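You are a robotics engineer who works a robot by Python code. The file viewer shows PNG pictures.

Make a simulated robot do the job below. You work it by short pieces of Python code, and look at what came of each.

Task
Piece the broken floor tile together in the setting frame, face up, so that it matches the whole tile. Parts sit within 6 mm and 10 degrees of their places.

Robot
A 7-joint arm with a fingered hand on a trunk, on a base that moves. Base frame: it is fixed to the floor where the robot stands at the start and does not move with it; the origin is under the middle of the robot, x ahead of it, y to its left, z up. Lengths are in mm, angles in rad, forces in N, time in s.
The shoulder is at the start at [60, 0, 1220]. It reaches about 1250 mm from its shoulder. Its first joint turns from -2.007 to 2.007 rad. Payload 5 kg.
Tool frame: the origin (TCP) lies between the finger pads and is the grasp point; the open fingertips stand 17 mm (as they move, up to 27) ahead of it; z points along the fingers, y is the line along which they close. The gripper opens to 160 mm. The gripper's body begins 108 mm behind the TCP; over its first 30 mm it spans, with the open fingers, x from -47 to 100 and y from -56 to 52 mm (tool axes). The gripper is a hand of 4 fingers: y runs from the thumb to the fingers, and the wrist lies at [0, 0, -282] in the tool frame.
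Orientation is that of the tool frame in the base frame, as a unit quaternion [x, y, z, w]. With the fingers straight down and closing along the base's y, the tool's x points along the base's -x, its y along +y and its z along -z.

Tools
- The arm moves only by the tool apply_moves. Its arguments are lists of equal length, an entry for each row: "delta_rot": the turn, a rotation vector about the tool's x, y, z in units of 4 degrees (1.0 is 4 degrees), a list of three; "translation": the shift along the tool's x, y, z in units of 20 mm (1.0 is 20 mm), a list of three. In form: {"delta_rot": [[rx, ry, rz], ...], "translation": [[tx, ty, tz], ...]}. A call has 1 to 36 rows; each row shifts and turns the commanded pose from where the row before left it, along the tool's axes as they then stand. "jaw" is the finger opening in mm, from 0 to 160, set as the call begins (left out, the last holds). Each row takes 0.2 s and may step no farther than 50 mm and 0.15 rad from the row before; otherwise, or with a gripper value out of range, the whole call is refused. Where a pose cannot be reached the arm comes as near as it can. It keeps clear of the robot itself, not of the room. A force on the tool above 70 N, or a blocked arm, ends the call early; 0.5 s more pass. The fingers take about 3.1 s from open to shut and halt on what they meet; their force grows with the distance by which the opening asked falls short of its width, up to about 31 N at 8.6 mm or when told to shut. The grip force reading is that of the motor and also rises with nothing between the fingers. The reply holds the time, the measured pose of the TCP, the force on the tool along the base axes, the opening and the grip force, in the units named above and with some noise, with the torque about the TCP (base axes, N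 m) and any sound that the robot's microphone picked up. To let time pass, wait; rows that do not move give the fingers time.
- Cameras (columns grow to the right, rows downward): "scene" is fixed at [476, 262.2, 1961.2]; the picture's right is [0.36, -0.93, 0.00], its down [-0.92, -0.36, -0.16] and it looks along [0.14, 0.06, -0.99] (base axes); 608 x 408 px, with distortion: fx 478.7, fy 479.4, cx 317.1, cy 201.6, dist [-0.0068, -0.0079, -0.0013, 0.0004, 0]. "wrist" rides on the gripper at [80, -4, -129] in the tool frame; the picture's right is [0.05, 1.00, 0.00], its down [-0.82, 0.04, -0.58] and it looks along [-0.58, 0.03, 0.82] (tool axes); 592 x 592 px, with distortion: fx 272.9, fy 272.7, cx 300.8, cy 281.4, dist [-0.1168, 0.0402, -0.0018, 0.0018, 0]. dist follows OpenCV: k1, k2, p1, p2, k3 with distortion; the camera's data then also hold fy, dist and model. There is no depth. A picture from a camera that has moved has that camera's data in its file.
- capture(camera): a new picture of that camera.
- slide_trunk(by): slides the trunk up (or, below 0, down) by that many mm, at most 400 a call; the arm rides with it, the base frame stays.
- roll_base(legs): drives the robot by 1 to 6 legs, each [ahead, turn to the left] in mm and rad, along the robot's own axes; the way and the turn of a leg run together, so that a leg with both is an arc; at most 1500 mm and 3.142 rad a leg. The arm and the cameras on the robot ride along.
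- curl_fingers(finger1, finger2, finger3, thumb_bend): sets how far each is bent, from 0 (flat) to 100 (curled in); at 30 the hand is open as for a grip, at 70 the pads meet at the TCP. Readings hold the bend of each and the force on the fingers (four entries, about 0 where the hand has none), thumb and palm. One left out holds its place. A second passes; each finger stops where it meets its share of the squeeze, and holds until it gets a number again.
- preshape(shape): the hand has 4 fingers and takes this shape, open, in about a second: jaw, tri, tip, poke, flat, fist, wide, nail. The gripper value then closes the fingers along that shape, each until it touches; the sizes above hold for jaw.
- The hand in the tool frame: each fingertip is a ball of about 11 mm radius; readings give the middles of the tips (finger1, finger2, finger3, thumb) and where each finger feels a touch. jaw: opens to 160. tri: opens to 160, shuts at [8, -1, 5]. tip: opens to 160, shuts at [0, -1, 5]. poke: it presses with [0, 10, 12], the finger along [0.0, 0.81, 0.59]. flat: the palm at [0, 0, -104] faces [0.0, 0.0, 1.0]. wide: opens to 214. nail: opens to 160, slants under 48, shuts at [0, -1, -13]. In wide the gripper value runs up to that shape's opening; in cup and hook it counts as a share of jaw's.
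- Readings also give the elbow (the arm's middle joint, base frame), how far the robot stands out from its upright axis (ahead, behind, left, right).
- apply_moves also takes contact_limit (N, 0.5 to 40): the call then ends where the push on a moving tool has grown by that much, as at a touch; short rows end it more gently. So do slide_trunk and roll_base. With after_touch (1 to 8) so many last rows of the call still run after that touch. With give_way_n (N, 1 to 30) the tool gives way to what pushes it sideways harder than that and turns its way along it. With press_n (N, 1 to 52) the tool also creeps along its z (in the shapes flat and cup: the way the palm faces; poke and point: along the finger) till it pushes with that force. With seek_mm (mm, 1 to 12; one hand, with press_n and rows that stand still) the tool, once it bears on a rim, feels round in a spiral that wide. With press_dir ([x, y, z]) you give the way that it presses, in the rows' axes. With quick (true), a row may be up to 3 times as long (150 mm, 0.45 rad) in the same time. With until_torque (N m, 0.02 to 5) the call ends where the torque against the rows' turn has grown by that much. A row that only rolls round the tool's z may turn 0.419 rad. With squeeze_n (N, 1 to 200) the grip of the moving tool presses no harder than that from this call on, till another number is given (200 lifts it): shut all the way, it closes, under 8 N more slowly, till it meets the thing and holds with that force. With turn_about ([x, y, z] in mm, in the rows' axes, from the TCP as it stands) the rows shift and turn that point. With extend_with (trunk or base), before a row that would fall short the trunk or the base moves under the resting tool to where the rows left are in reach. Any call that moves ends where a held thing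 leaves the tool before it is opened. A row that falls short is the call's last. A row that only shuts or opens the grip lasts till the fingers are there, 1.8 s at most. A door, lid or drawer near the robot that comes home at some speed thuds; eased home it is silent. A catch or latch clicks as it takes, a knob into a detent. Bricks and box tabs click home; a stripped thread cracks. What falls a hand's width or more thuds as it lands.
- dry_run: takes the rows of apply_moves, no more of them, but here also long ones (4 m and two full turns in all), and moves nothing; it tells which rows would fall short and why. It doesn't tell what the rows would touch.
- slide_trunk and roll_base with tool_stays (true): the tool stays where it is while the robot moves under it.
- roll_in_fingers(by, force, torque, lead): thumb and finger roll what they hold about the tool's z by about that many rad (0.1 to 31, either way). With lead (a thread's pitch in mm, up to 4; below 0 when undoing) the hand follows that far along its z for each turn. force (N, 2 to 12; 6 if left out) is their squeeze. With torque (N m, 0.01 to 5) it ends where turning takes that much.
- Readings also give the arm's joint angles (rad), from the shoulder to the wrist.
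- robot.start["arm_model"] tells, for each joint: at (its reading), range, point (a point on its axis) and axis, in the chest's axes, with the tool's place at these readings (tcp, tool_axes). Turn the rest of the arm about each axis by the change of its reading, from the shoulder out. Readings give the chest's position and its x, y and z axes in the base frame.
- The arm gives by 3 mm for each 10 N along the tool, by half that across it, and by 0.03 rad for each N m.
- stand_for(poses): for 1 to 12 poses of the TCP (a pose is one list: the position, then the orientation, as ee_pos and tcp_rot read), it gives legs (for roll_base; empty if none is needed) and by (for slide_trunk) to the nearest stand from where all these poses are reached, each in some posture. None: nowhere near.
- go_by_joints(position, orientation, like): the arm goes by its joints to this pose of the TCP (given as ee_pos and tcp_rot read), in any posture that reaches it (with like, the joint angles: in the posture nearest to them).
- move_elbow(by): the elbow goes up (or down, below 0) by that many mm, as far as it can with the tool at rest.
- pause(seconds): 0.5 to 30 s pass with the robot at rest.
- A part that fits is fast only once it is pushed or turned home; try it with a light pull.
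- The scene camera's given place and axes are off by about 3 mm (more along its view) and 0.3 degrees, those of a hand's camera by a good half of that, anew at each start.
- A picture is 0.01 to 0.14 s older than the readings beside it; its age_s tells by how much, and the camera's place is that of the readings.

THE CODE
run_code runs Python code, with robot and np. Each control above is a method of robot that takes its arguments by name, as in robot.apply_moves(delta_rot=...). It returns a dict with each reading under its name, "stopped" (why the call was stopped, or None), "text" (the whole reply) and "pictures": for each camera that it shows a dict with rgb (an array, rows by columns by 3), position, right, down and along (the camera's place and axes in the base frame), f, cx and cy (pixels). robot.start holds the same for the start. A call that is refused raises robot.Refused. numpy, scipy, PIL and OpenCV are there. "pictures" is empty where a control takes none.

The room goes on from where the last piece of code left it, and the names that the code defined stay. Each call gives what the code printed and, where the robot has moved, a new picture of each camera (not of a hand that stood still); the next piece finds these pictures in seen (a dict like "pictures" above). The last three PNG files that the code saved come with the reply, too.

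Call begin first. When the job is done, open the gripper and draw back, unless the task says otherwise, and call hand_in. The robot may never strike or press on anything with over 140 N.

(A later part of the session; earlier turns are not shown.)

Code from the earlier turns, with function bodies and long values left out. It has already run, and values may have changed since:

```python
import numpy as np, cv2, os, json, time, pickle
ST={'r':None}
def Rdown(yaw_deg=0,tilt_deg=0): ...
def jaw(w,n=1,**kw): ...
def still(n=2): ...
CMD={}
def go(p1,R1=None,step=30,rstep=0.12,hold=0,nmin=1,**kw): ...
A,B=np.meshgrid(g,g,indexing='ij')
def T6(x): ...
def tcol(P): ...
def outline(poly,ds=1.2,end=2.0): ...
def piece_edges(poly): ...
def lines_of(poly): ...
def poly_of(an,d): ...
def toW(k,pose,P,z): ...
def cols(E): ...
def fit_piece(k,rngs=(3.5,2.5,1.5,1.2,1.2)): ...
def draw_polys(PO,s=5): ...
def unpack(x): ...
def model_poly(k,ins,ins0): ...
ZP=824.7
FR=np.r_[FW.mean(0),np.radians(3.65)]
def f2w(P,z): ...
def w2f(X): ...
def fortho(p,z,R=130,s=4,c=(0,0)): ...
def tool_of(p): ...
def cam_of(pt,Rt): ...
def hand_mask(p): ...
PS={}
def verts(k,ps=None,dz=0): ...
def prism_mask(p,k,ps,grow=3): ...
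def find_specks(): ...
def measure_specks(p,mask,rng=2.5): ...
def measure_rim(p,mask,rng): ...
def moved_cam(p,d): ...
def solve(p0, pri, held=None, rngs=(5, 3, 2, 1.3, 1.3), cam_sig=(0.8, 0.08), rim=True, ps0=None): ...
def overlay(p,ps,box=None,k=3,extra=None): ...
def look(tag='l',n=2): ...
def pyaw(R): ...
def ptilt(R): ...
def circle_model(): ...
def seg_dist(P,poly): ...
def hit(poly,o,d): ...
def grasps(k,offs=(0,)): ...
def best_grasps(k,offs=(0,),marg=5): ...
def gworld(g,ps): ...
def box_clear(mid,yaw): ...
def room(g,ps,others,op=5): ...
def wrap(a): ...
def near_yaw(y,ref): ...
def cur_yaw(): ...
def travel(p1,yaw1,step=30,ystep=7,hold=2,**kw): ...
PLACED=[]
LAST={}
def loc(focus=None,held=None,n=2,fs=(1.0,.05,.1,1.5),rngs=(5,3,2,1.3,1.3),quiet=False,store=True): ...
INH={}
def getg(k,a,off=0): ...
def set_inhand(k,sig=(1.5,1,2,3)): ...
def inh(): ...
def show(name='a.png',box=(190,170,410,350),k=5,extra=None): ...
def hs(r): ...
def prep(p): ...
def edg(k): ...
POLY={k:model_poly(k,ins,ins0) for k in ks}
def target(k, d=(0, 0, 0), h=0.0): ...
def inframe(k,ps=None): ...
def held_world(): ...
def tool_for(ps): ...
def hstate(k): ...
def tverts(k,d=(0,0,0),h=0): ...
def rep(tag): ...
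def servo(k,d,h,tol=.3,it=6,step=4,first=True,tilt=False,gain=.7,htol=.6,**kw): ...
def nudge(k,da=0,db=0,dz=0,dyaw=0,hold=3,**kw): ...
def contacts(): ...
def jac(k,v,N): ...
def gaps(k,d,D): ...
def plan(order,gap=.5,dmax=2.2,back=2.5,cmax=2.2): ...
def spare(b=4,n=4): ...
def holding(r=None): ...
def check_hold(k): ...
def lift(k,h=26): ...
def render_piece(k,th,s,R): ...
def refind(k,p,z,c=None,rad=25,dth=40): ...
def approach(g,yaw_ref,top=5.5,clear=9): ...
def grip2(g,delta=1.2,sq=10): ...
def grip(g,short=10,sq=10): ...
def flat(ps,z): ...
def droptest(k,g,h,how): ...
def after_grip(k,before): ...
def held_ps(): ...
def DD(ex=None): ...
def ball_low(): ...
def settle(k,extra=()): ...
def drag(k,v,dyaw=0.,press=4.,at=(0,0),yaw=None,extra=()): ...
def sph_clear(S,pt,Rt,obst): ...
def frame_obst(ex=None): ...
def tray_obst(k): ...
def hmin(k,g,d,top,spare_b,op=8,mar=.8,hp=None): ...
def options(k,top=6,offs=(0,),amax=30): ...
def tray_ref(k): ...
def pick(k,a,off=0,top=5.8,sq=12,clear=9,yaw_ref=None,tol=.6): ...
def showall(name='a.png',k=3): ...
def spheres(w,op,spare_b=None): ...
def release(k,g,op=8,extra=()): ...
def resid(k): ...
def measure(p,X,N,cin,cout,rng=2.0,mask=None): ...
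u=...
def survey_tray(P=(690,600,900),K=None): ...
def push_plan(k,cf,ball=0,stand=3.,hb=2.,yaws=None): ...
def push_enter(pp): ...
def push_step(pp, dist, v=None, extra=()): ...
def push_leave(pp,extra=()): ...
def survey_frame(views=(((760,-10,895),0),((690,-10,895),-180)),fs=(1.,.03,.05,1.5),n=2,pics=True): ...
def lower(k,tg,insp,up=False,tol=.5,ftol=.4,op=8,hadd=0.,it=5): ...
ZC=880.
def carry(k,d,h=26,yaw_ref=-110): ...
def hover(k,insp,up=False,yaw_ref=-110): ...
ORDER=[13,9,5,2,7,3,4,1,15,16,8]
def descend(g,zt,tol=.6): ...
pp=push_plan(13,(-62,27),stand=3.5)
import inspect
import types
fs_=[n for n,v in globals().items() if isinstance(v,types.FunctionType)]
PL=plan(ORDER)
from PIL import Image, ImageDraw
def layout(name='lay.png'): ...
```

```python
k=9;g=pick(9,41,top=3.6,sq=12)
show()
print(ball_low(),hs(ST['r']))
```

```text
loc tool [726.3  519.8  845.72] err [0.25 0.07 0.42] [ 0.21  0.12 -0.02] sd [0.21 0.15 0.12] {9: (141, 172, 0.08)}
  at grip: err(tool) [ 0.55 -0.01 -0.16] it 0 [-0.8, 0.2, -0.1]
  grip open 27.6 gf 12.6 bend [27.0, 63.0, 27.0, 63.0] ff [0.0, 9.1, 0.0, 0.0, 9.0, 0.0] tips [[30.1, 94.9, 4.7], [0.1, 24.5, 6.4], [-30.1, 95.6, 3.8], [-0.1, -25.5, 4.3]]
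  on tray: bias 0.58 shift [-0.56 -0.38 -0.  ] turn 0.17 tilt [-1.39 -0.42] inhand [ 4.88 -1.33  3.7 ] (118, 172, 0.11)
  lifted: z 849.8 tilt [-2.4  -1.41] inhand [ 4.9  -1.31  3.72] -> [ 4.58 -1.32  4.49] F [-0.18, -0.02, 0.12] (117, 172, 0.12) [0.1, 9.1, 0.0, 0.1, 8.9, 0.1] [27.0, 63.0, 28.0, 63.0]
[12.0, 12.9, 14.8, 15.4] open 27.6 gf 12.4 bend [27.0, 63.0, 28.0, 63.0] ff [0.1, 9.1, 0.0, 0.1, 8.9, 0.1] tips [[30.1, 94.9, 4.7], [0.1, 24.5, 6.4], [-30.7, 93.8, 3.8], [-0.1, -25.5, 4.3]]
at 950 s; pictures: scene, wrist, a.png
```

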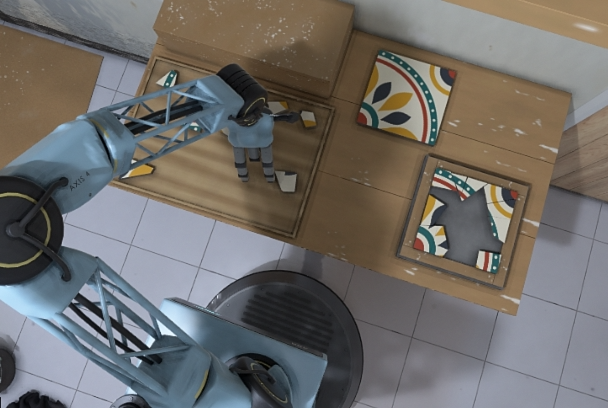

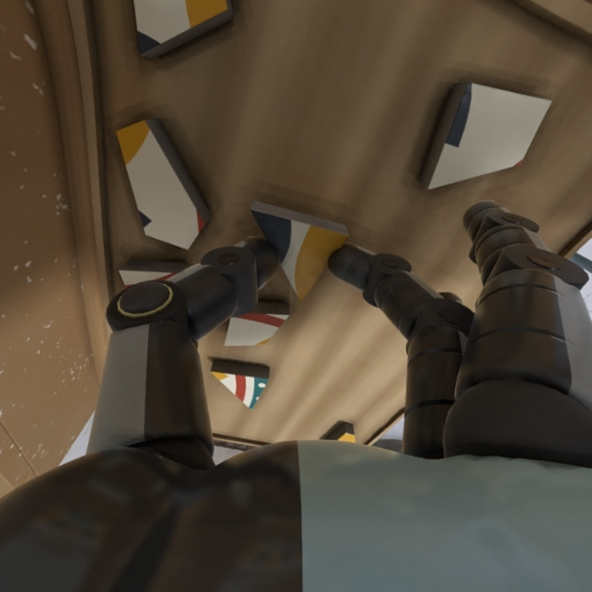

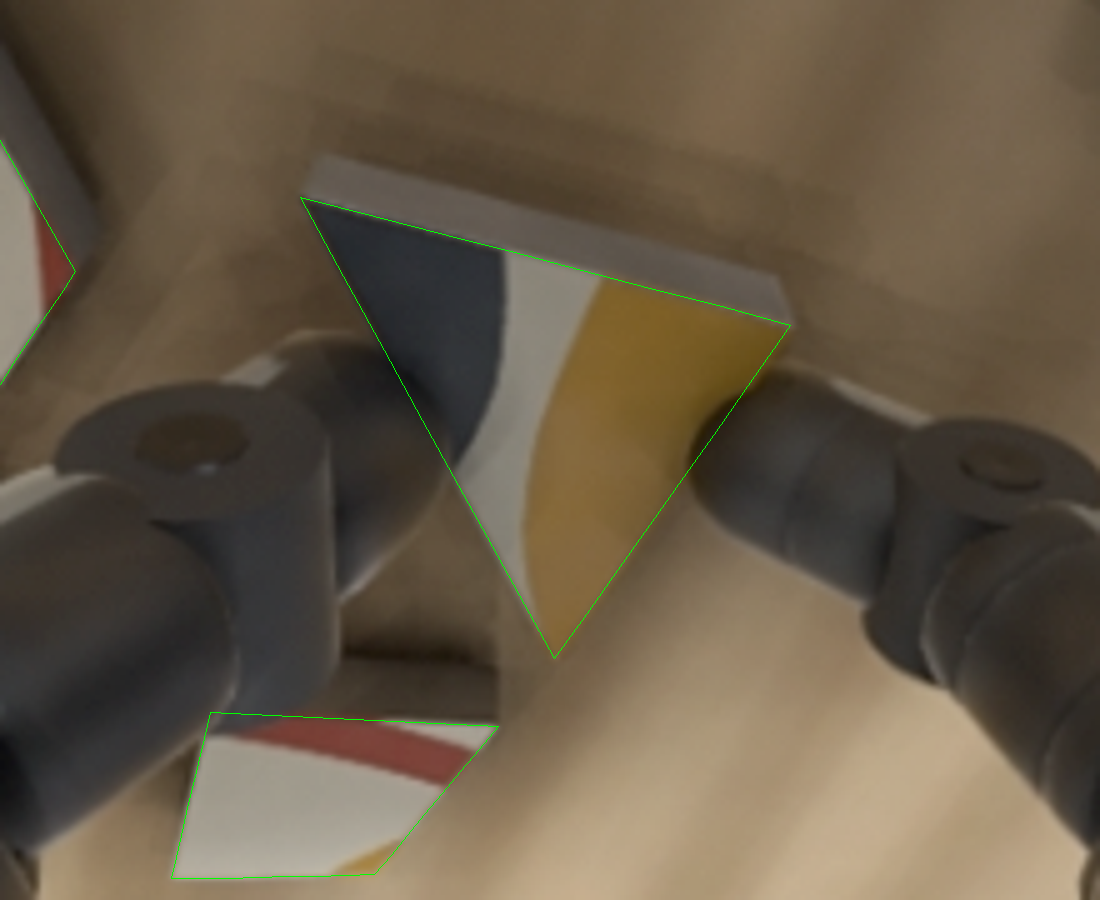

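```python
for i in range(3):
    still(4);loc(held=k,quiet=True);print(inh(),ST['r']['opening'])
```

```text
inhand t [ 4.65 -1.32  4.4 ] yaw 131.96 | world z 849.85 tilt [-2.75 -1.68] 27.6
inhand t [ 4.64 -1.31  4.45] yaw 131.98 | world z 849.79 tilt [-2.94 -1.79] 27.6
inhand t [ 4.65 -1.31  4.46] yaw 132.00 | world z 849.78 tilt [-3.07 -1.8 ] 27.6
at 953 s; pictures: scene, wrist
```

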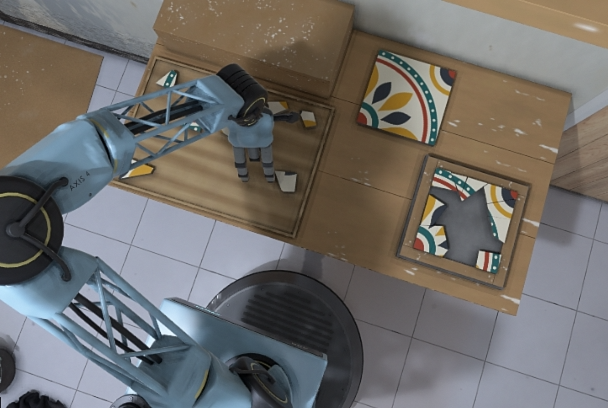

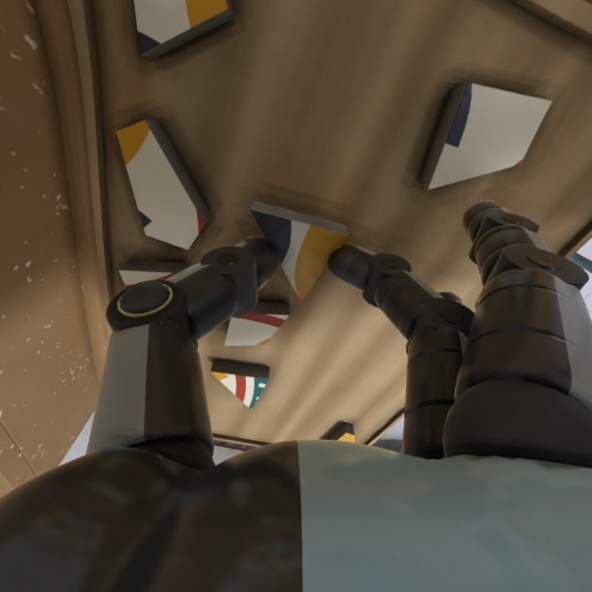

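```python
tg,insp,_=PL[9];print(INH['zref'],held_ps()[0],ZC)
INH['zref']=held_ps()[0][2]
hover(9,insp,up=False,yaw_ref=-44)
show();print(inh())
```

```text
3.700621855471578 [ 4.59458655 -1.31225618  4.55242482] 880.0
   held 9: d [0.01 0.49 0.26] h 34.98 tilt [0.56 2.49] inhand [ 4.79 -1.7   4.68] [0.428, 0.476, -0.188, 2.066, 0.143, 0.611, -1.492]
   held 9: d [ 0.41  0.25 -0.25] h 26.64 tilt [0.43 2.57] inhand [ 4.78 -1.71  4.68] F [0.07, 0.03, 0.16] 
   held 9: d [0.42 1.35 0.25] h 19.59 tilt [-0.   -0.55] inhand [ 4.89 -1.69  4.51] F [0.02, 0.16, -0.18] 
inhand t [ 5.26 -1.71  3.84] yaw 132.04 | world z 860.27 tilt [-0.   -0.55]
at 974 s; pictures: scene, wrist, a.png
```

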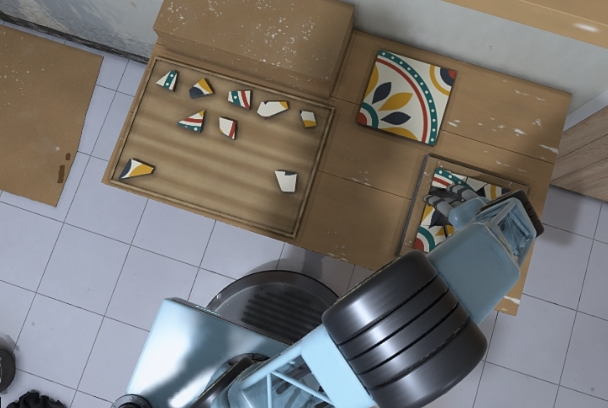

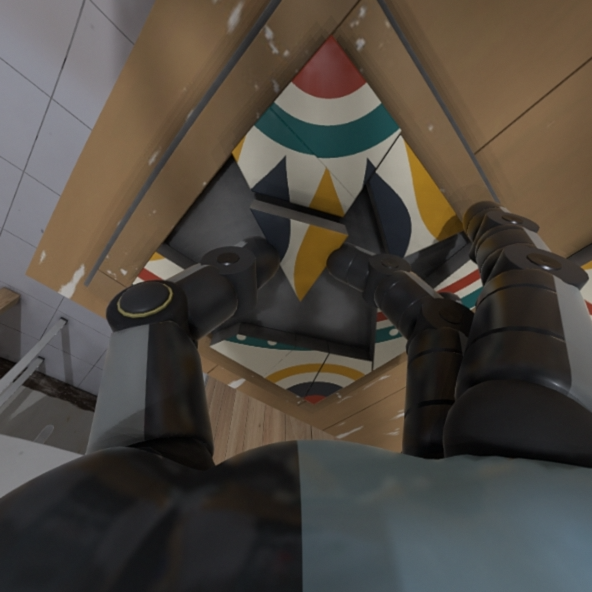

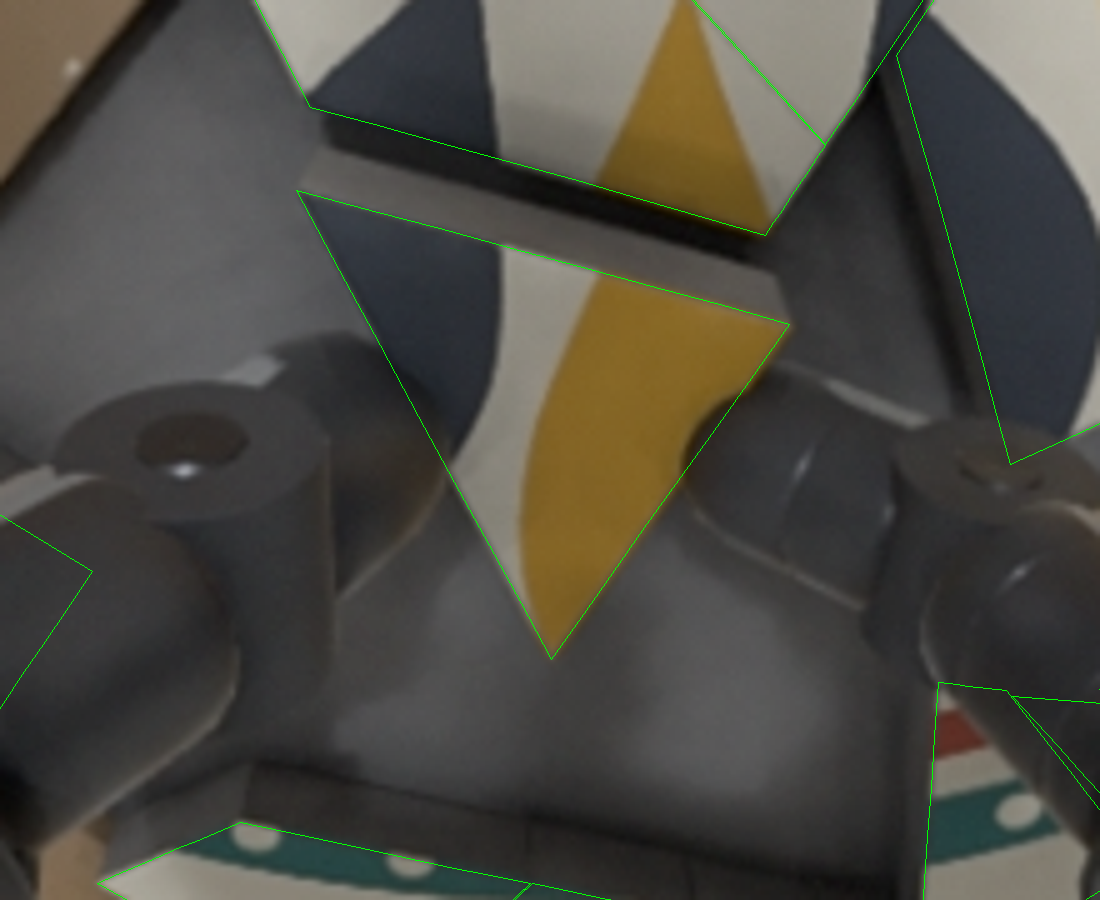

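```python
servo(k,insp,18.5,tol=.5,first=False,htol=1.2);check_hold(k)
h=hmin(k,g,insp,0,27,8,hp=1,mar=.6);print(h,hmin(k,g,tg,0,12,8,hp=1,mar=.6))
r=servo(k,insp,h+.5,it=1,step=2,contact_limit=2.5);check_hold(k);print(ball_low())
r=spare();print(hs(r));loc(held=k,quiet=True);print(hstate(k),ball_low(),gaps(k,inframe(k,held_world()),DD(k)))
```

```text
held 9: d [-0.9   1.86  0.24] h 18.22 tilt [-0.2  -0.38] inhand [ 4.84 -1.7   4.63] F [0.4, -0.28, -0.81] 
   held 9: d [-0.72  1.73 -0.26] h 18.70 tilt [-0.22 -0.47] inhand [ 4.86 -1.7   4.58] F [-0.19, -0.04, -0.34] 
9.25 0.5
   held 9: d [-0.05  2.73 -0.21] h 10.44 tilt [-0.14  0.09] inhand [ 4.85 -1.22  4.7 ] F [-0.23, -0.09, -0.31] 
[11.9, 15.5, 19.8, 19.0]
open 132.7 gf 9.5 bend [7.0, 64.0, 6.0, 63.0] ff [0.0, 9.7, 0.1, 0.0, 9.5, 0.0] tips [[30.2, 119.2, -11.7], [-0.4, 24.4, 5.5], [-30.4, 119.8, -10.6], [-0.1, -25.5, 4.3]]
held 9: d [ 0.04  2.73 -0.18] h 10.43 tilt [-0.07  0.44] inhand [ 4.81 -1.14  4.7 ] [11.9, 15.5, 37.1, 34.4] {13: [1.4, 1.1]}
at 980 s; pictures: scene, wrist
```

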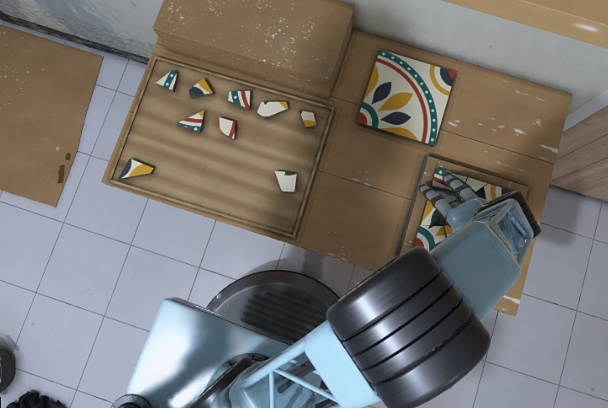

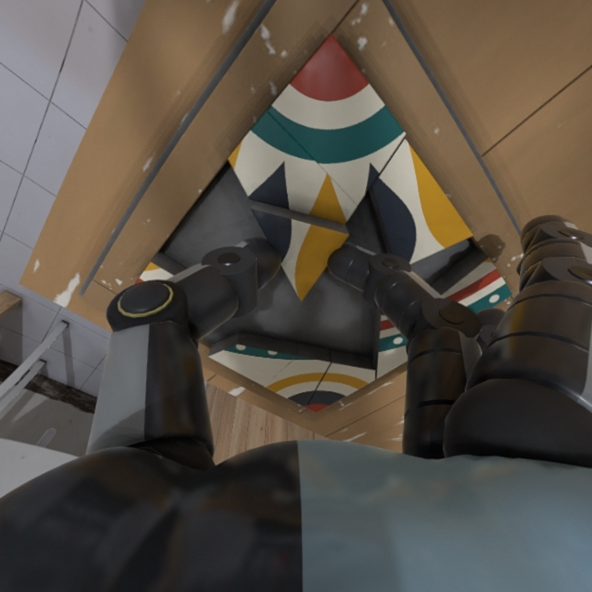

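```python
r=servo(k,tg,1.2,it=4,tol=.4,step=2,htol=.8,contact_limit=2.5);check_hold(k)
print(ball_low(),gaps(k,inframe(k,held_world()),DD(k)))
```

```text
held 9: d [-0.29  1.55 -0.19] h 1.74 tilt [-0.14  0.27] inhand [ 4.85 -1.13  4.64] F [0.38, 0.03, -0.15] 
   held 9: d [-0.32  1.54 -0.21] h 1.82 tilt [-0.2   0.23] inhand [ 4.86 -1.13  4.63] F [0.2, -0.24, -0.12] 
   held 9: d [-0.25  1.36  0.27] h 0.33 tilt [-0.48  0.52] inhand [ 4.79 -1.14  4.79] F [-0.15, -0.08, -0.46] 
   held 9: d [-0.52  2.47 -0.21] h 1.29 tilt [-0.26  0.12] inhand [ 4.87 -1.13  4.63] F [0.17, -0.54, -0.49] 
[2.6, 6.3, 28.0, 25.2] {13: [1.4, 1.1]}
at 984 s; pictures: scene, wrist
```

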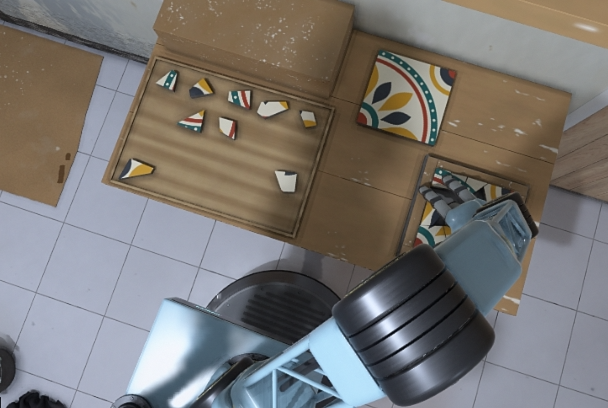

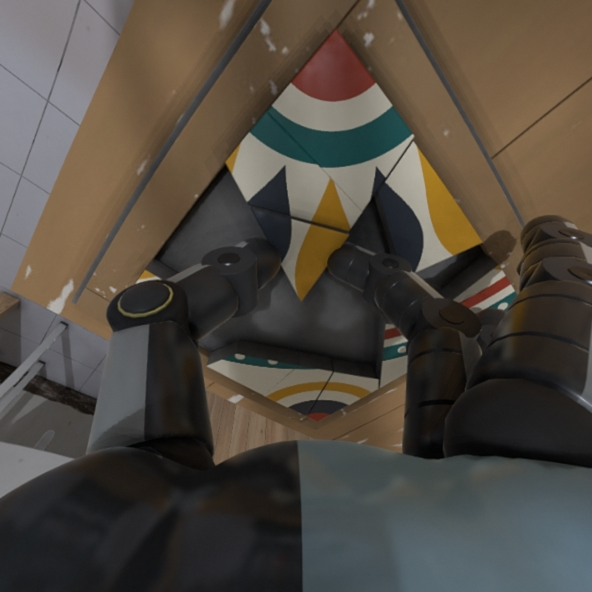

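```python
release(k,g,op=8,extra=[13]);print(inframe(13).round(2));showall()
PL=plan(ORDER)
for j in PL: print(j,[np.round(x,2) for x in PL[j]])
for j in [5,2,4,3,7,1,8,15,16]:
    print('---',j);options(j,top=4.5)
```

```text
released 9 at [-0.52  2.47 -0.21] h 1.3 -> [-1.41  3.67 -0.1 ] (160, 172, 0.08) (free fit h 0.13 tilt [0.9 0.2]) gaps {13: [0.0, -0.2]}
[-0.8   2.3   0.13]
5 [array([-0.9 , -0.62, -0.  ]), array([ 1.19,  0.51, -0.  ]), np.float64(2.2)]
2 [array([-0.57,  0.23, -0.  ]), array([ 1.19,  0.56, -0.  ]), np.float64(2.2)]
7 [array([ 0.68, -1.37, -0.  ]), array([ 0.03,  0.2 , -0.  ]), np.float64(2.2)]
3 [array([ 0.07, -0.18, -0.  ]), array([ 0.17,  1.19, -0.  ]), np.float64(2.2)]
4 [array([ 0.98, -0.41, -0.  ]), array([-0.08, -0.84, -0.  ]), np.float64(1.86)]
1 [array([ 0.57, -0.24, -0.  ]), array([ 0.25, -0.37, -0.  ]), np.float64(1.67)]
15 [array([-0.46, -1.11, -0.  ]), array([ 0.46,  0.66, -0.  ]), np.float64(2.2)]
16 [array([-0.01, -0.  , -0.  ]), array([ 0.45, -1.19, -0.  ]), np.float64(1.67)]
8 [array([-0., -0., -0.]), array([ 0.22, -0.28, -0.  ]), np.float64(1.7)]
--- 5
5 a97 off0 ang3 w30 m11 yaw39->11 | room 30.0 spare -4.9 box 38 | h(spare down) 14.2 h(up) 14.2
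5 a277 off0 ang3 w30 m11 yaw-141->-169 | room 28.4 spare 99.0 box 5 | h(spare down) 13.5 h(up) 13.5
5 a349 off0 ang11 w38 m6 yaw-68->-97 | room 40.8 spare 45.4 box -37 | h(spare down) 12.5 h(up) 5.5
5 a169 off0 ang11 w38 m6 yaw111->83 | room 38.5 spare 14.1 box -18 | h(spare down) 8.2 h(up) 8.2
--- 2
2 a169 off0 ang11 w50 m8 yaw-137->83 | room 11.9 spare 2.4 box -27 | h(spare down) 5.2 h(up) 5.2
2 a349 off0 ang11 w50 m8 yaw43->-97 | room 12.0 spare 5.6 box 14 | h(spare down) 9.8 h(up) 5.2
2 a84 off0 ang16 w34 m20 yaw138->-2 | room 7.7 spare -6.5 box 9 | h(spare down) 13.5 h(up) 13.5
2 a264 off0 ang16 w34 m20 yaw-43->177 | room 8.6 spare 10.6 box -35 | h(spare down) 14.2 h(up) 14.2
--- 4
4 a174 off0 ang11 w34 m22 yaw-57->88 | room 37.5 spare 31.7 box -56 | h(spare down) 14.2 h(up) 14.2
4 a354 off0 ang11 w34 m22 yaw123->-93 | room 36.7 spare 36.0 box -13 | h(spare down) 14.2 h(up) 14.2
4 a79 off0 ang27 w73 m5 yaw-154->-10 | room -7.5 spare -11.0 box -11 | h(spare down) 4.8 h(up) 4.8
4 a259 off0 ang27 w73 m5 yaw26->171 | room -4.0 spare -11.0 box 25 | h(spare down) 11.0 h(up) 6.8
--- 3
3 a272 off0 ang2 w54 m8 yaw18->-174 | room 1.1 spare -11.0 box 42 | h(spare down) 4.5 h(up) 4.5
3 a92 off0 ang2 w54 m8 yaw-162->6 | room 0.0 spare -11.0 box 9 | h(spare down) 12.5 h(up) 5.2
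3 a355 off0 ang12 w36 m21 yaw102->-91 | room 9.4 spare -9.0 box -19 | h(spare down) 14.2 h(up) 14.2
3 a175 off0 ang12 w36 m21 yaw-79->88 | room 11.0 spare 81.3 box -57 | h(spare down) 14.2 h(up) 14.2
--- 7
7 a140 off0 ang24 w36 m17 yaw-66->53 | room 14.6 spare -11.0 box 38 | h(spare down) 14.2 h(up) 14.2
7 a320 off0 ang24 w36 m17 yaw116->-126 | room 16.2 spare 56.7 box 80 | h(spare down) 13.5 h(up) 13.5
7 a190 off0 ang27 w39 m12 yaw-14->105 | room 15.4 spare -11.0 box 91 | h(spare down) 12.5 h(up) 3.5
7 a10 off0 ang27 w39 m12 yaw165->-77 | room 15.2 spare -11.0 box 99 | h(spare down) 12.5 h(up) 0.5
--- 1
1 a45 off0 ang8 w46 m7 yaw80->-42 | room 50.0 spare 37.2 box -11 | h(spare down) 13.5 h(up) 13.5
1 a225 off0 ang8 w46 m7 yaw-99->139 | room 52.3 spare 52.3 box -48 | h(spare down) 14.2 h(up) 14.2
1 a137 off0 ang21 w34 m18 yaw172->50 | room 6.2 spare -11.0 box 52 | h(spare down) 14.2 h(up) 14.2
1 a317 off0 ang21 w34 m18 yaw-7->-129 | room 8.1 spare 99.0 box 29 | h(spare down) 13.5 h(up) 13.5
--- 8
8 a160 off0 ang3 w37 m9 yaw23->74 | room 11.9 spare -10.8 box 99 | h(spare down) 12.5 h(up) 9.8
8 a340 off0 ang3 w37 m9 yaw-156->-106 | room 13.5 spare -11.0 box 79 | h(spare down) 11.8 h(up) 6.2
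8 a45 off0 ang8 w37 m11 yaw-92->-42 | room 9.8 spare -3.7 box 24 | h(spare down) 12.8 h(up) 12.8
8 a225 off0 ang8 w37 m11 yaw89->139 | room 11.5 spare 52.3 box 61 | h(spare down) 13.5 h(up) 13.5
--- 15
15 a341 off0 ang2 w49 m10 yaw108->-105 | room 87.0 spare 99.0 box 99 | h(spare down) 12.5 h(up) 3.5
15 a161 off0 ang2 w49 m10 yaw-72->75 | room 86.3 spare 18.7 box 99 | h(spare down) 6.0 h(up) 0.5
15 a81 off0 ang13 w43 m17 yaw-151->-5 | room 99.0 spare 91.4 box 99 | h(spare down) 13.5 h(up) 13.5
15 a261 off0 ang13 w43 m17 yaw28->174 | room 99.0 spare 80.3 box 99 | h(spare down) 14.2 h(up) 14.2
--- 16
16 a179 off0 ang16 w37 m18 yaw105->92 | room 99.0 spare 99.0 box 99 | h(spare down) 13.5 h(up) 13.5
16 a359 off0 ang16 w37 m18 yaw-74->-87 | room 99.0 spare 41.8 box 99 | h(spare down) 14.2 h(up) 14.2
16 a89 off0 ang21 w68 m5 yaw10->-3 | room 99.0 spare 99.0 box 99 | h(spare down) 13.5 h(up) 13.5
16 a269 off0 ang21 w68 m5 yaw-170->177 | room 99.0 spare 82.8 box 99 | h(spare down) 14.2 h(up) 14.2
16 a42 off0 ang27 w44 m5 yaw-32->-45 | room 99.0 spare 99.0 box 99 | h(spare down) 14.2 h(up) 14.2
16 a222 off0 ang27 w44 m5 yaw149->136 | room 99.0 spare 99.0 box 99 | h(spare down) 14.2 h(up) 14.2
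at 988 s; pictures: scene, wrist, a.png
```

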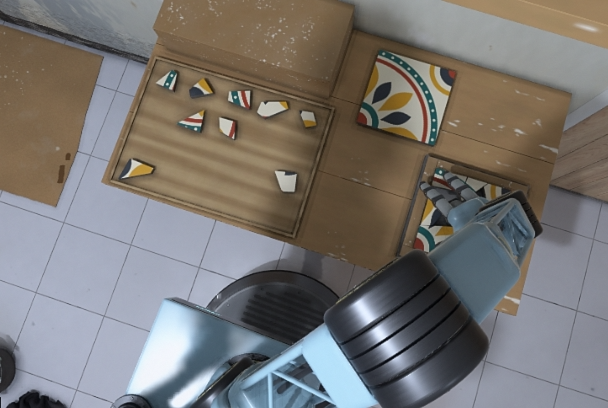

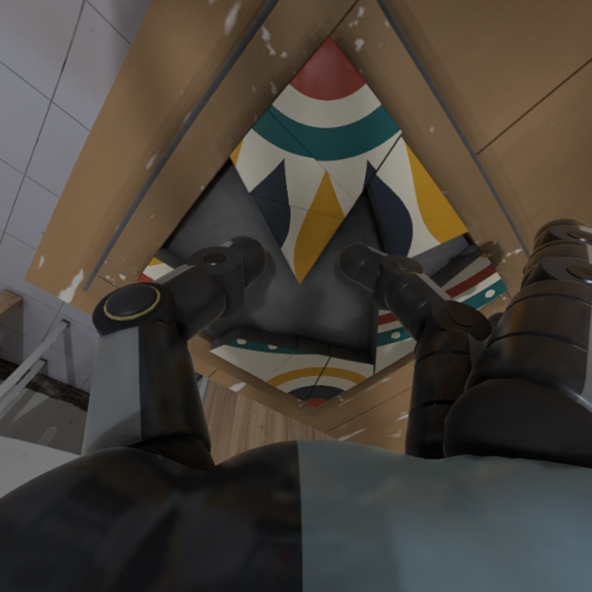

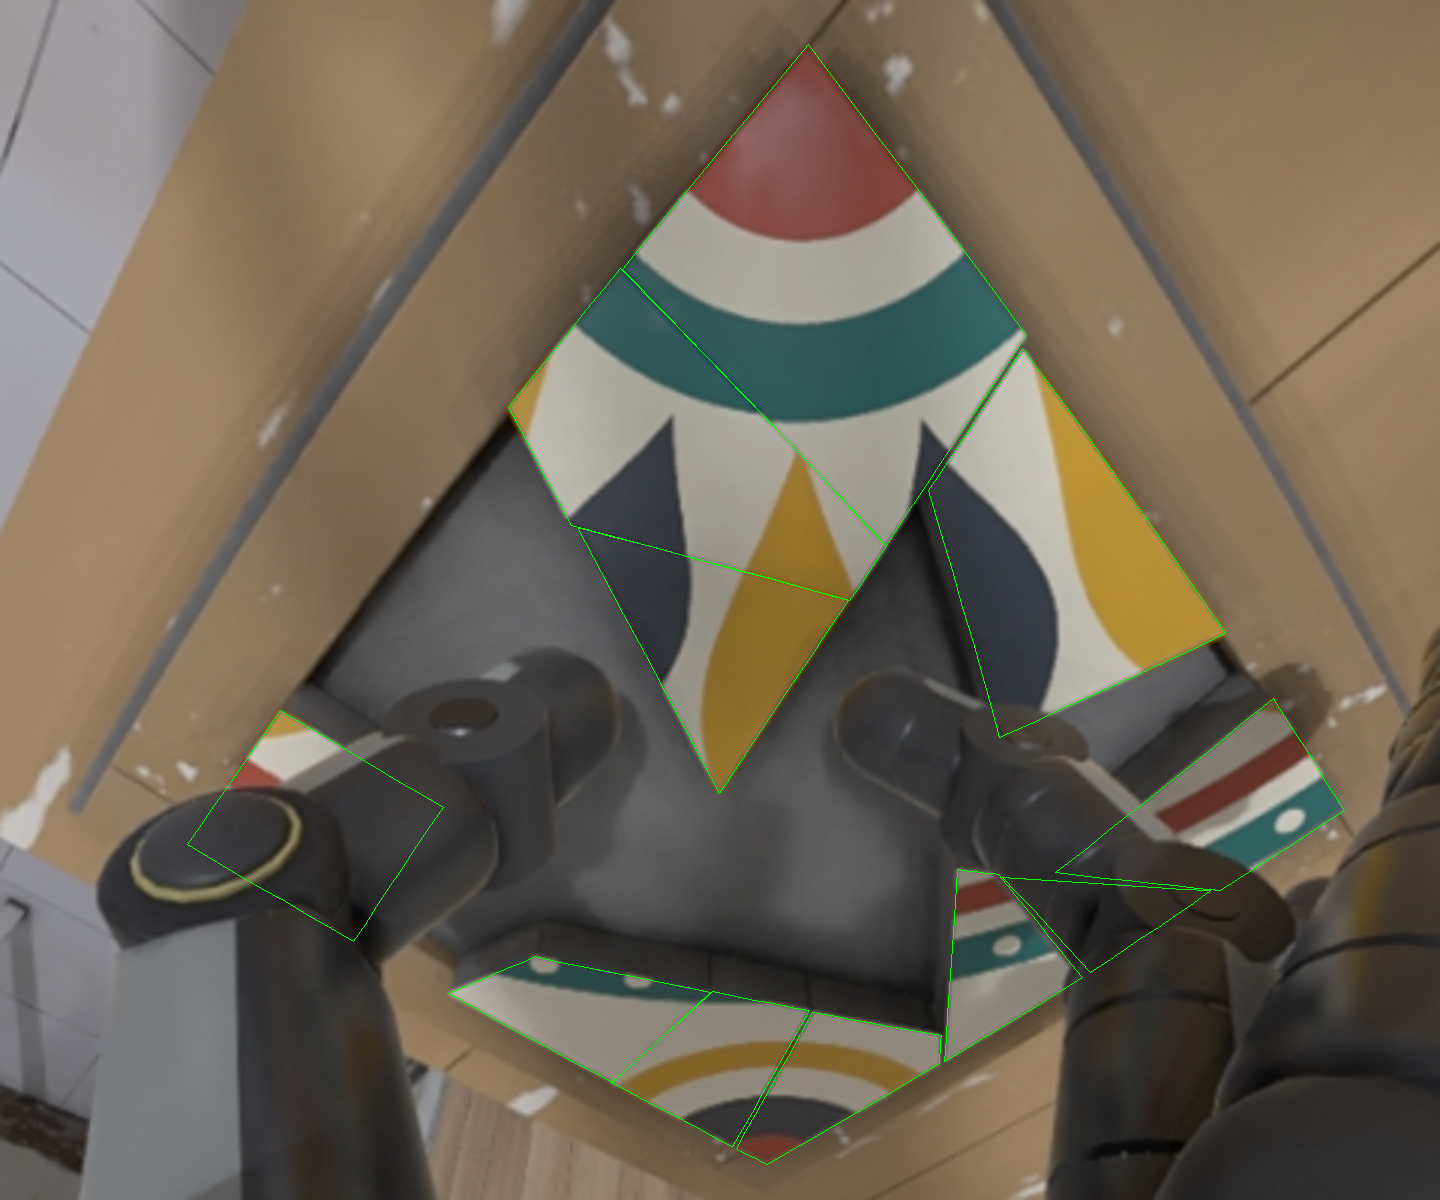

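```python
S=spheres(34,9);print(np.round(np.array(S),1))
A=np.array([909,400.]);B=np.array([880,858.]);u=(B-A)/np.linalg.norm(B-A);nb=np.array([u[1],-u[0]])
def boxd(k,a,top=5,clear=9,sb=None,ps=None):
    g=getg(k,a);mid,yw,*_=gworld(g,ps or PS[k]);R=Rdown(yw);pt=np.r_[mid[:2],ZP+top];out=[]
    for s in np.array(spheres(g['w'],clear,sb)):
        X=pt+R.apply(s[:3]);d=np.array([max(0,-(X[:2]-A)@nb),max(0,-(X[:2]-A)@u),max(0,X[2]-893)]);out.append((round(np.linalg.norm(d)-s[3],1),s.round(0).tolist()))
    return sorted(out)[:2]
for k_,a in [(4,354),(5,277),(2,349),(1,45),(1,317),(3,272)]:
    print(k_,a,boxd(k_,a),boxd(k_,a,sb=27)[:1],boxd(k_,a,sb=4)[:1])
```

```text
Traceback (most recent call last):
  File "code91", line 1, in <module>
    S=spheres(34,9);print(np.round(np.array(S),1))
                                   ~~~~~~~~^^^
ValueError: setting an array element with a sequence. The requested array has an inhomogeneous shape after 2 dimensions. The detected shape was (8, 2) + inhomogeneous part.
at 988 s; pictures: none, as the robot has not moved
```

```python
print(spheres(34,9))
A_=np.array([909,400.]);B_=np.array([880,858.]);u_=(B_-A_)/np.linalg.norm(B_-A_);nb_=np.array([u_[1],-u_[0]])
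def boxd(k,a,top=5,clear=9,sb=None,ps=None):
    g=getg(k,a);mid,yw,*_=gworld(g,ps or PS[k]);R=Rdown(yw);pt=np.r_[mid[:2],ZP+top];out=[]
    for c,r in spheres(g['w'],clear,sb):
        X=pt+R.apply(c);d=np.array([max(0,-(X[:2]-A_)@nb_),max(0,-(X[:2]-A_)@u_),max(0,X[2]-893)]);out.append((round(float(np.linalg.norm(d)-r),1),np.round(c).tolist()))
    return sorted(out)[:2]
for k_,a in [(4,354),(5,277),(2,349),(1,45),(1,317),(3,272)]:
    print(k_,a,boxd(k_,a),boxd(k_,a,sb=27)[:1],boxd(k_,a,sb=4)[:1])
```

```text
[([0, 24.950000000000003, 6], 11), ([0, 34.95, -3], 11.5), ([0, -26.950000000000003, 4.2], 13.6), ([0, -31.950000000000003, -6], 14), ([0, 31.750000000000004, 6], 11), ([0, 41.75, -3], 11.5), ([0, -33.75, 4.2], 13.6), ([0, -38.75, -6], 14)]
Traceback (most recent call last):
  File "code92", line 9, in <module>
    print(k_,a,boxd(k_,a),boxd(k_,a,sb=27)[:1],boxd(k_,a,sb=4)[:1])
                                               ~~~~^^^^^^^^^^^
  File "code92", line 5, in boxd
    for c,r in spheres(g['w'],clear,sb):
               ~~~~~~~^^^^^^^^^^^^^^^^^
  File "code55", line 8, in spheres
    for y,z in {27:((95,5),(104,0),(112,-5)),12:((112,-4),(120,-11))}[spare_b]: S+=[([30,y,z],11),([-30,y,z],11)]
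               ~~~~~~~~~~~~~~~~~~~~~~~~~~~~~~~~~~~~~~~~~~~~~~~~~~~~~~^^^^^^^^^
KeyError: 4
at 988 s; pictures: none, as the robot has not moved
```

```python
def approach(g,yaw_ref,top=5.5,clear=9):
    k=g['k'];mid,yw,*_=gworld(g,PS[k]);yw=near_yaw(yw,yaw_ref)
    if CMD['p'][2]<925: go([CMD['p'][0],CMD['p'][1],930],step=20)
    travel([mid[0],mid[1],930],yw,jaw=float(g['w']+clear))
    zt=PS[k][0][2]+top;kw=dict(contact_limit=3) if mid[0]>780 else {}
    r=go([mid[0],mid[1],zt+34],Rdown(yw),step=5 if kw else 18,hold=2,**kw)
    if r['stopped']: raise RuntimeError(r['text'])
    loc(k,n=1,quiet=True,rngs=(7,5,3,2,1.3,1.3))
    mid,yw,*_=gworld(g,PS[k]);r=go([mid[0],mid[1],zt+17],Rdown(yw),step=4 if kw else 8,hold=3,**kw)
    if r['stopped']: raise RuntimeError(r['text'])
    loc(k,n=1);i=LAST['info'][k]
    if i[0]<.5*i[1]: raise RuntimeError('poor match')
    return zt
k=4;g=pick(4,354,top=5.3,sq=12,clear=8)
show(box=(170,130,430,370),k=4)
print(ball_low(),hs(ST['r']))
```

```text
loc tool [819.55 525.29 846.15] err [ 0.62  0.83 -0.85] [-0.07 -0.07  0.19] sd [0.19 0.19 0.18] {4: (152, 162, 0.06)}
  at grip: err(tool) [-0.49  0.93  0.11] it 0 [-0.4, -0.3, 0.0]
  grip open 30.0 gf 11.9 bend [25.0, 64.0, 27.0, 62.0] ff [0.0, 9.6, 0.0, 0.0, 9.3, 0.0] tips [[30.2, 96.2, 4.2], [-0.2, 23.9, 6.0], [-30.5, 94.4, 5.2], [-0.6, -27.1, 3.8]]
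  on tray: bias 0.03 shift [-0.43  0.14 -0.  ] turn -0.03 tilt [ 0.71 -0.18] inhand [-2.07 -0.53  4.97] (115, 162, 0.06)
  lifted: z 850.9 tilt [ 1.13 -0.17] inhand [-2.08 -0.52  4.99] -> [-2.11 -0.55  5.  ] F [0.07, -0.18, -0.53] (99, 162, 0.08) [0.1, 9.6, 0.1, 0.0, 9.3, 0.0] [25.0, 64.0, 27.0, 62.0]
[14.2, 14.9, 16.7, 15.7] open 30.0 gf 12.1 bend [25.0, 64.0, 27.0, 62.0] ff [0.1, 9.6, 0.1, 0.0, 9.3, 0.0] tips [[30.2, 96.2, 4.2], [-0.2, 23.9, 6.0], [-30.5, 94.4, 5.2], [-0.6, -27.1, 3.8]]
at 1010 s; pictures: scene, wrist, a.png
```

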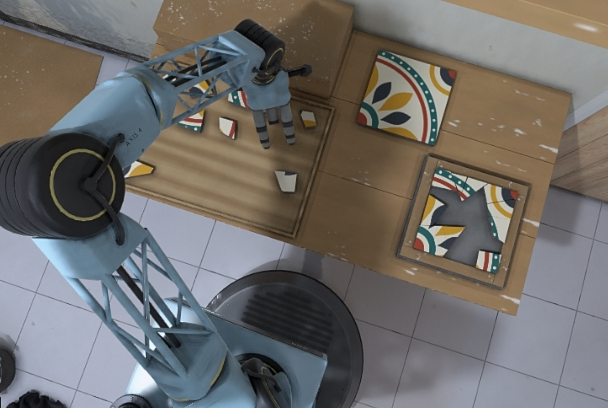

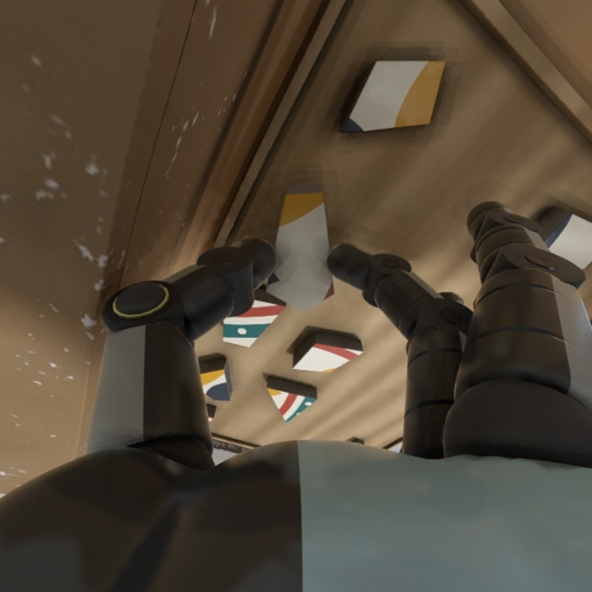

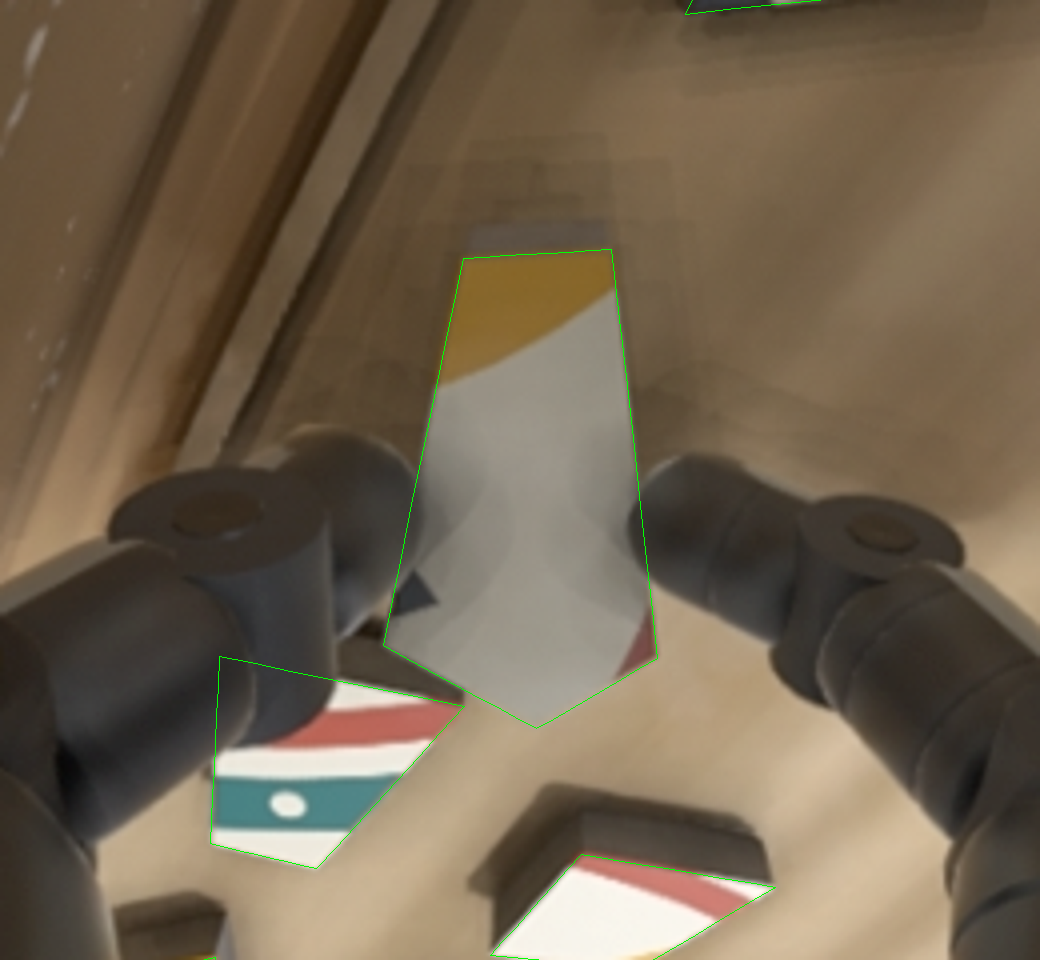

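```python
ORDER[:]=[4,5,2,7,3,1,15,16,8];PL=plan(ORDER)
for j in PL: print(j,[np.round(x,2) for x in PL[j]])
tg,insp,_=PL[4]
hover(4,insp,yaw_ref=-93)
show(box=(170,130,430,370),k=4);print(gaps(4,tg,DD(4)),gaps(4,insp,DD(4)))
```

```text
4 [array([ 0.98, -0.41, -0.  ]), array([-0.08, -0.84, -0.  ]), np.float64(1.86)]
5 [array([-0.9 , -0.62, -0.  ]), array([ 1.19,  0.51, -0.  ]), np.float64(2.2)]
2 [array([-0.57,  0.23, -0.  ]), array([ 1.19,  0.56, -0.  ]), np.float64(2.2)]
7 [array([ 0.68, -1.37, -0.  ]), array([ 0.03,  0.2 , -0.  ]), np.float64(2.2)]
3 [array([ 0.07, -0.18, -0.  ]), array([ 0.17,  1.19, -0.  ]), np.float64(2.2)]
1 [array([ 0.57, -0.24, -0.  ]), array([ 0.25, -0.37, -0.  ]), np.float64(1.67)]
15 [array([-0.46, -1.11, -0.  ]), array([ 0.46,  0.66, -0.  ]), np.float64(2.2)]
16 [array([-0.01, -0.  , -0.  ]), array([ 0.45, -1.19, -0.  ]), np.float64(1.67)]
8 [array([-0., -0., -0.]), array([ 0.22, -0.28, -0.  ]), np.float64(1.7)]
   held 4: d [-1.14 -2.39  0.22] h 35.60 tilt [-0.58  0.26] inhand [-2.14 -0.39  4.88] [0.272, 0.534, -0.225, 1.963, 0.185, 0.661, -0.545]
   held 4: d [ 1.26 -0.03 -0.29] h 25.34 tilt [-0.46  0.15] inhand [-2.13 -0.39  4.85] F [0.08, -0.16, -0.66] 
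   held 4: d [-0.87 -1.33  0.15] h 18.59 tilt [-0.38 -0.29] inhand [-2.14 -0.39  4.85] F [-0.02, 0.04, -0.79] 
{18: [1.6, 1.6], 19: [2.4, 1.9], 10: [1.7, 1.7], 'w+0+1': [1.4, 1.4], 6: [3.1, 2.7]} {18: [1.9, 1.9], 19: [2.6, 2.1], 10: [2.7, 2.8], 'w+0+1': [1.9, 1.9], 6: [2.2, 1.9]}
at 1030 s; pictures: scene, wrist, a.png
```

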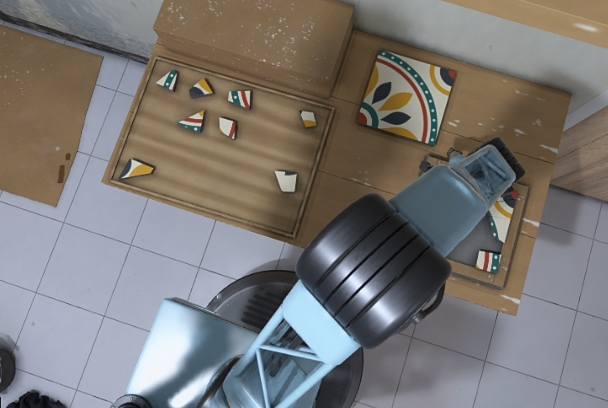

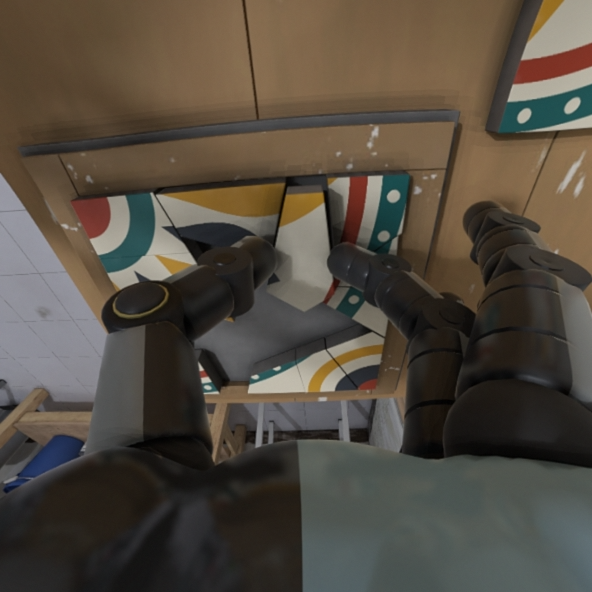

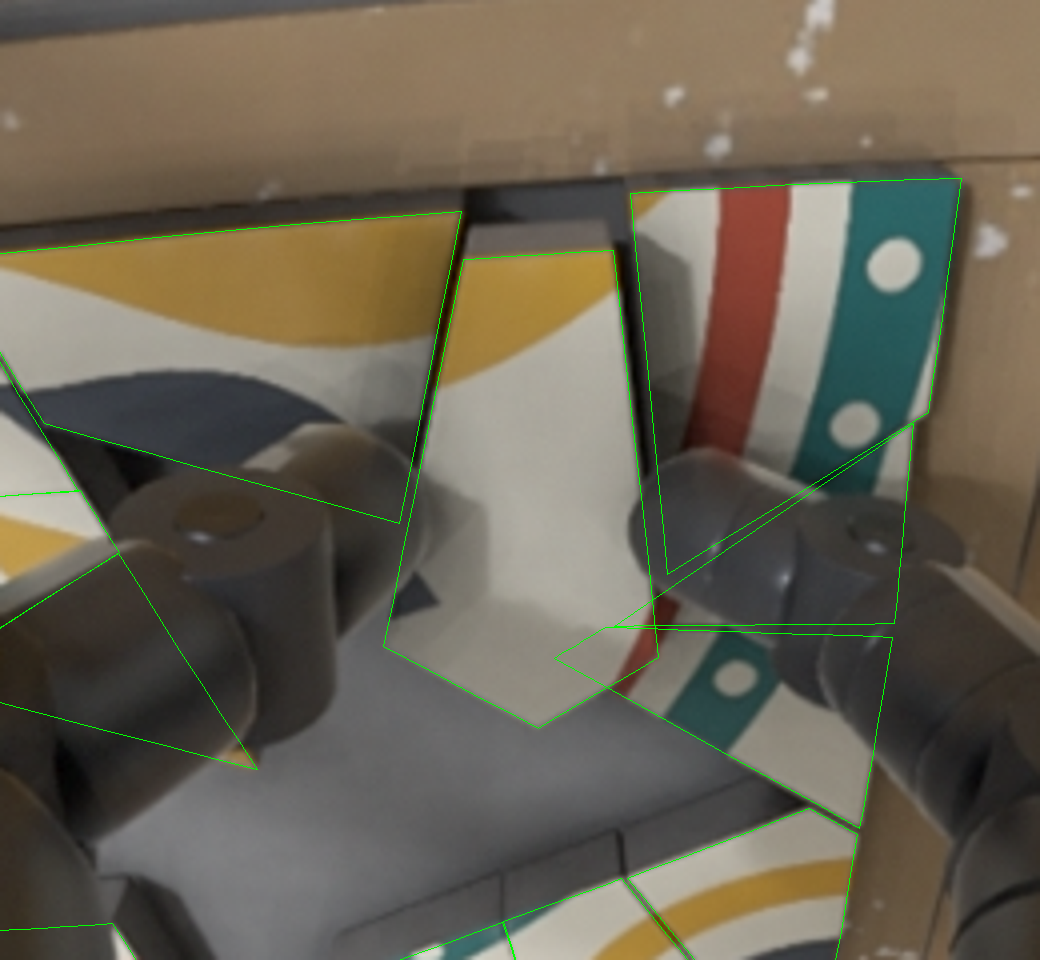

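```python
tg=np.array([.6,-.5,0]);lower(4,tg,np.array([.1,-.7,0]),ftol=.5)
```

```text
held 4: d [ 1.03 -0.36  0.18] h 19.82 tilt [-0.29  0.16] inhand [-2.18 -0.38  5.04] F [0.31, 0.01, -0.86] 
   held 4: d [-0.19  0.21  0.14] h 19.33 tilt [-0.43 -0.27] inhand [-2.14 -0.39  4.86] F [-0.07, -0.1, -0.04] 
   held 4: d [-0.73 -1.2   0.16] h 18.37 tilt [-0.47 -0.38] inhand [-2.14 -0.4   4.84] F [-0.34, 0.17, -0.82] 
   held 4: d [ 0.32 -0.77  0.15] h 18.87 tilt [-0.38 -0.32] inhand [-2.13 -0.39  4.84] F [0.15, -0.14, -0.48] 
  lowering to h 13.5 13.5 gaps {18: [1.6, 1.7], 19: [2.4, 2.0], 10: [2.3, 2.5], 'w+0+1': [1.7, 1.8], 6: [2.4, 2.3]}
   held 4: d [-0.25 -0.27  0.14] h 13.62 tilt [-0.4  -0.36] inhand [-2.14 -0.39  4.83] F [-0.11, -0.2, -0.46] 
   held 4: d [ 0.1  -1.29  0.15] h 13.30 tilt [-0.45 -0.36] inhand [-2.14 -0.39  4.83] F [0.07, -0.05, -0.48] 
   held 4: d [-0.17 -0.37  0.15] h 13.31 tilt [-0.42 -0.09] inhand [-2.16 -0.38  4.93] F [-0.28, 0.09, -0.75] 
   held 4: d [ 0.9  -0.13  0.16] h 14.01 tilt [-0.52 -0.15] inhand [-2.17 -0.4   4.91] F [-0.01, -0.21, -0.88] 
  ready: gaps {18: [1.8, 1.9], 19: [2.6, 2.2], 10: [1.6, 1.9], 'w+0+1': [1.1, 1.2], 6: [2.8, 2.6]} low [17.8, 17.9, 20.7, 18.4]
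at 1038 s; pictures: scene, wrist
```

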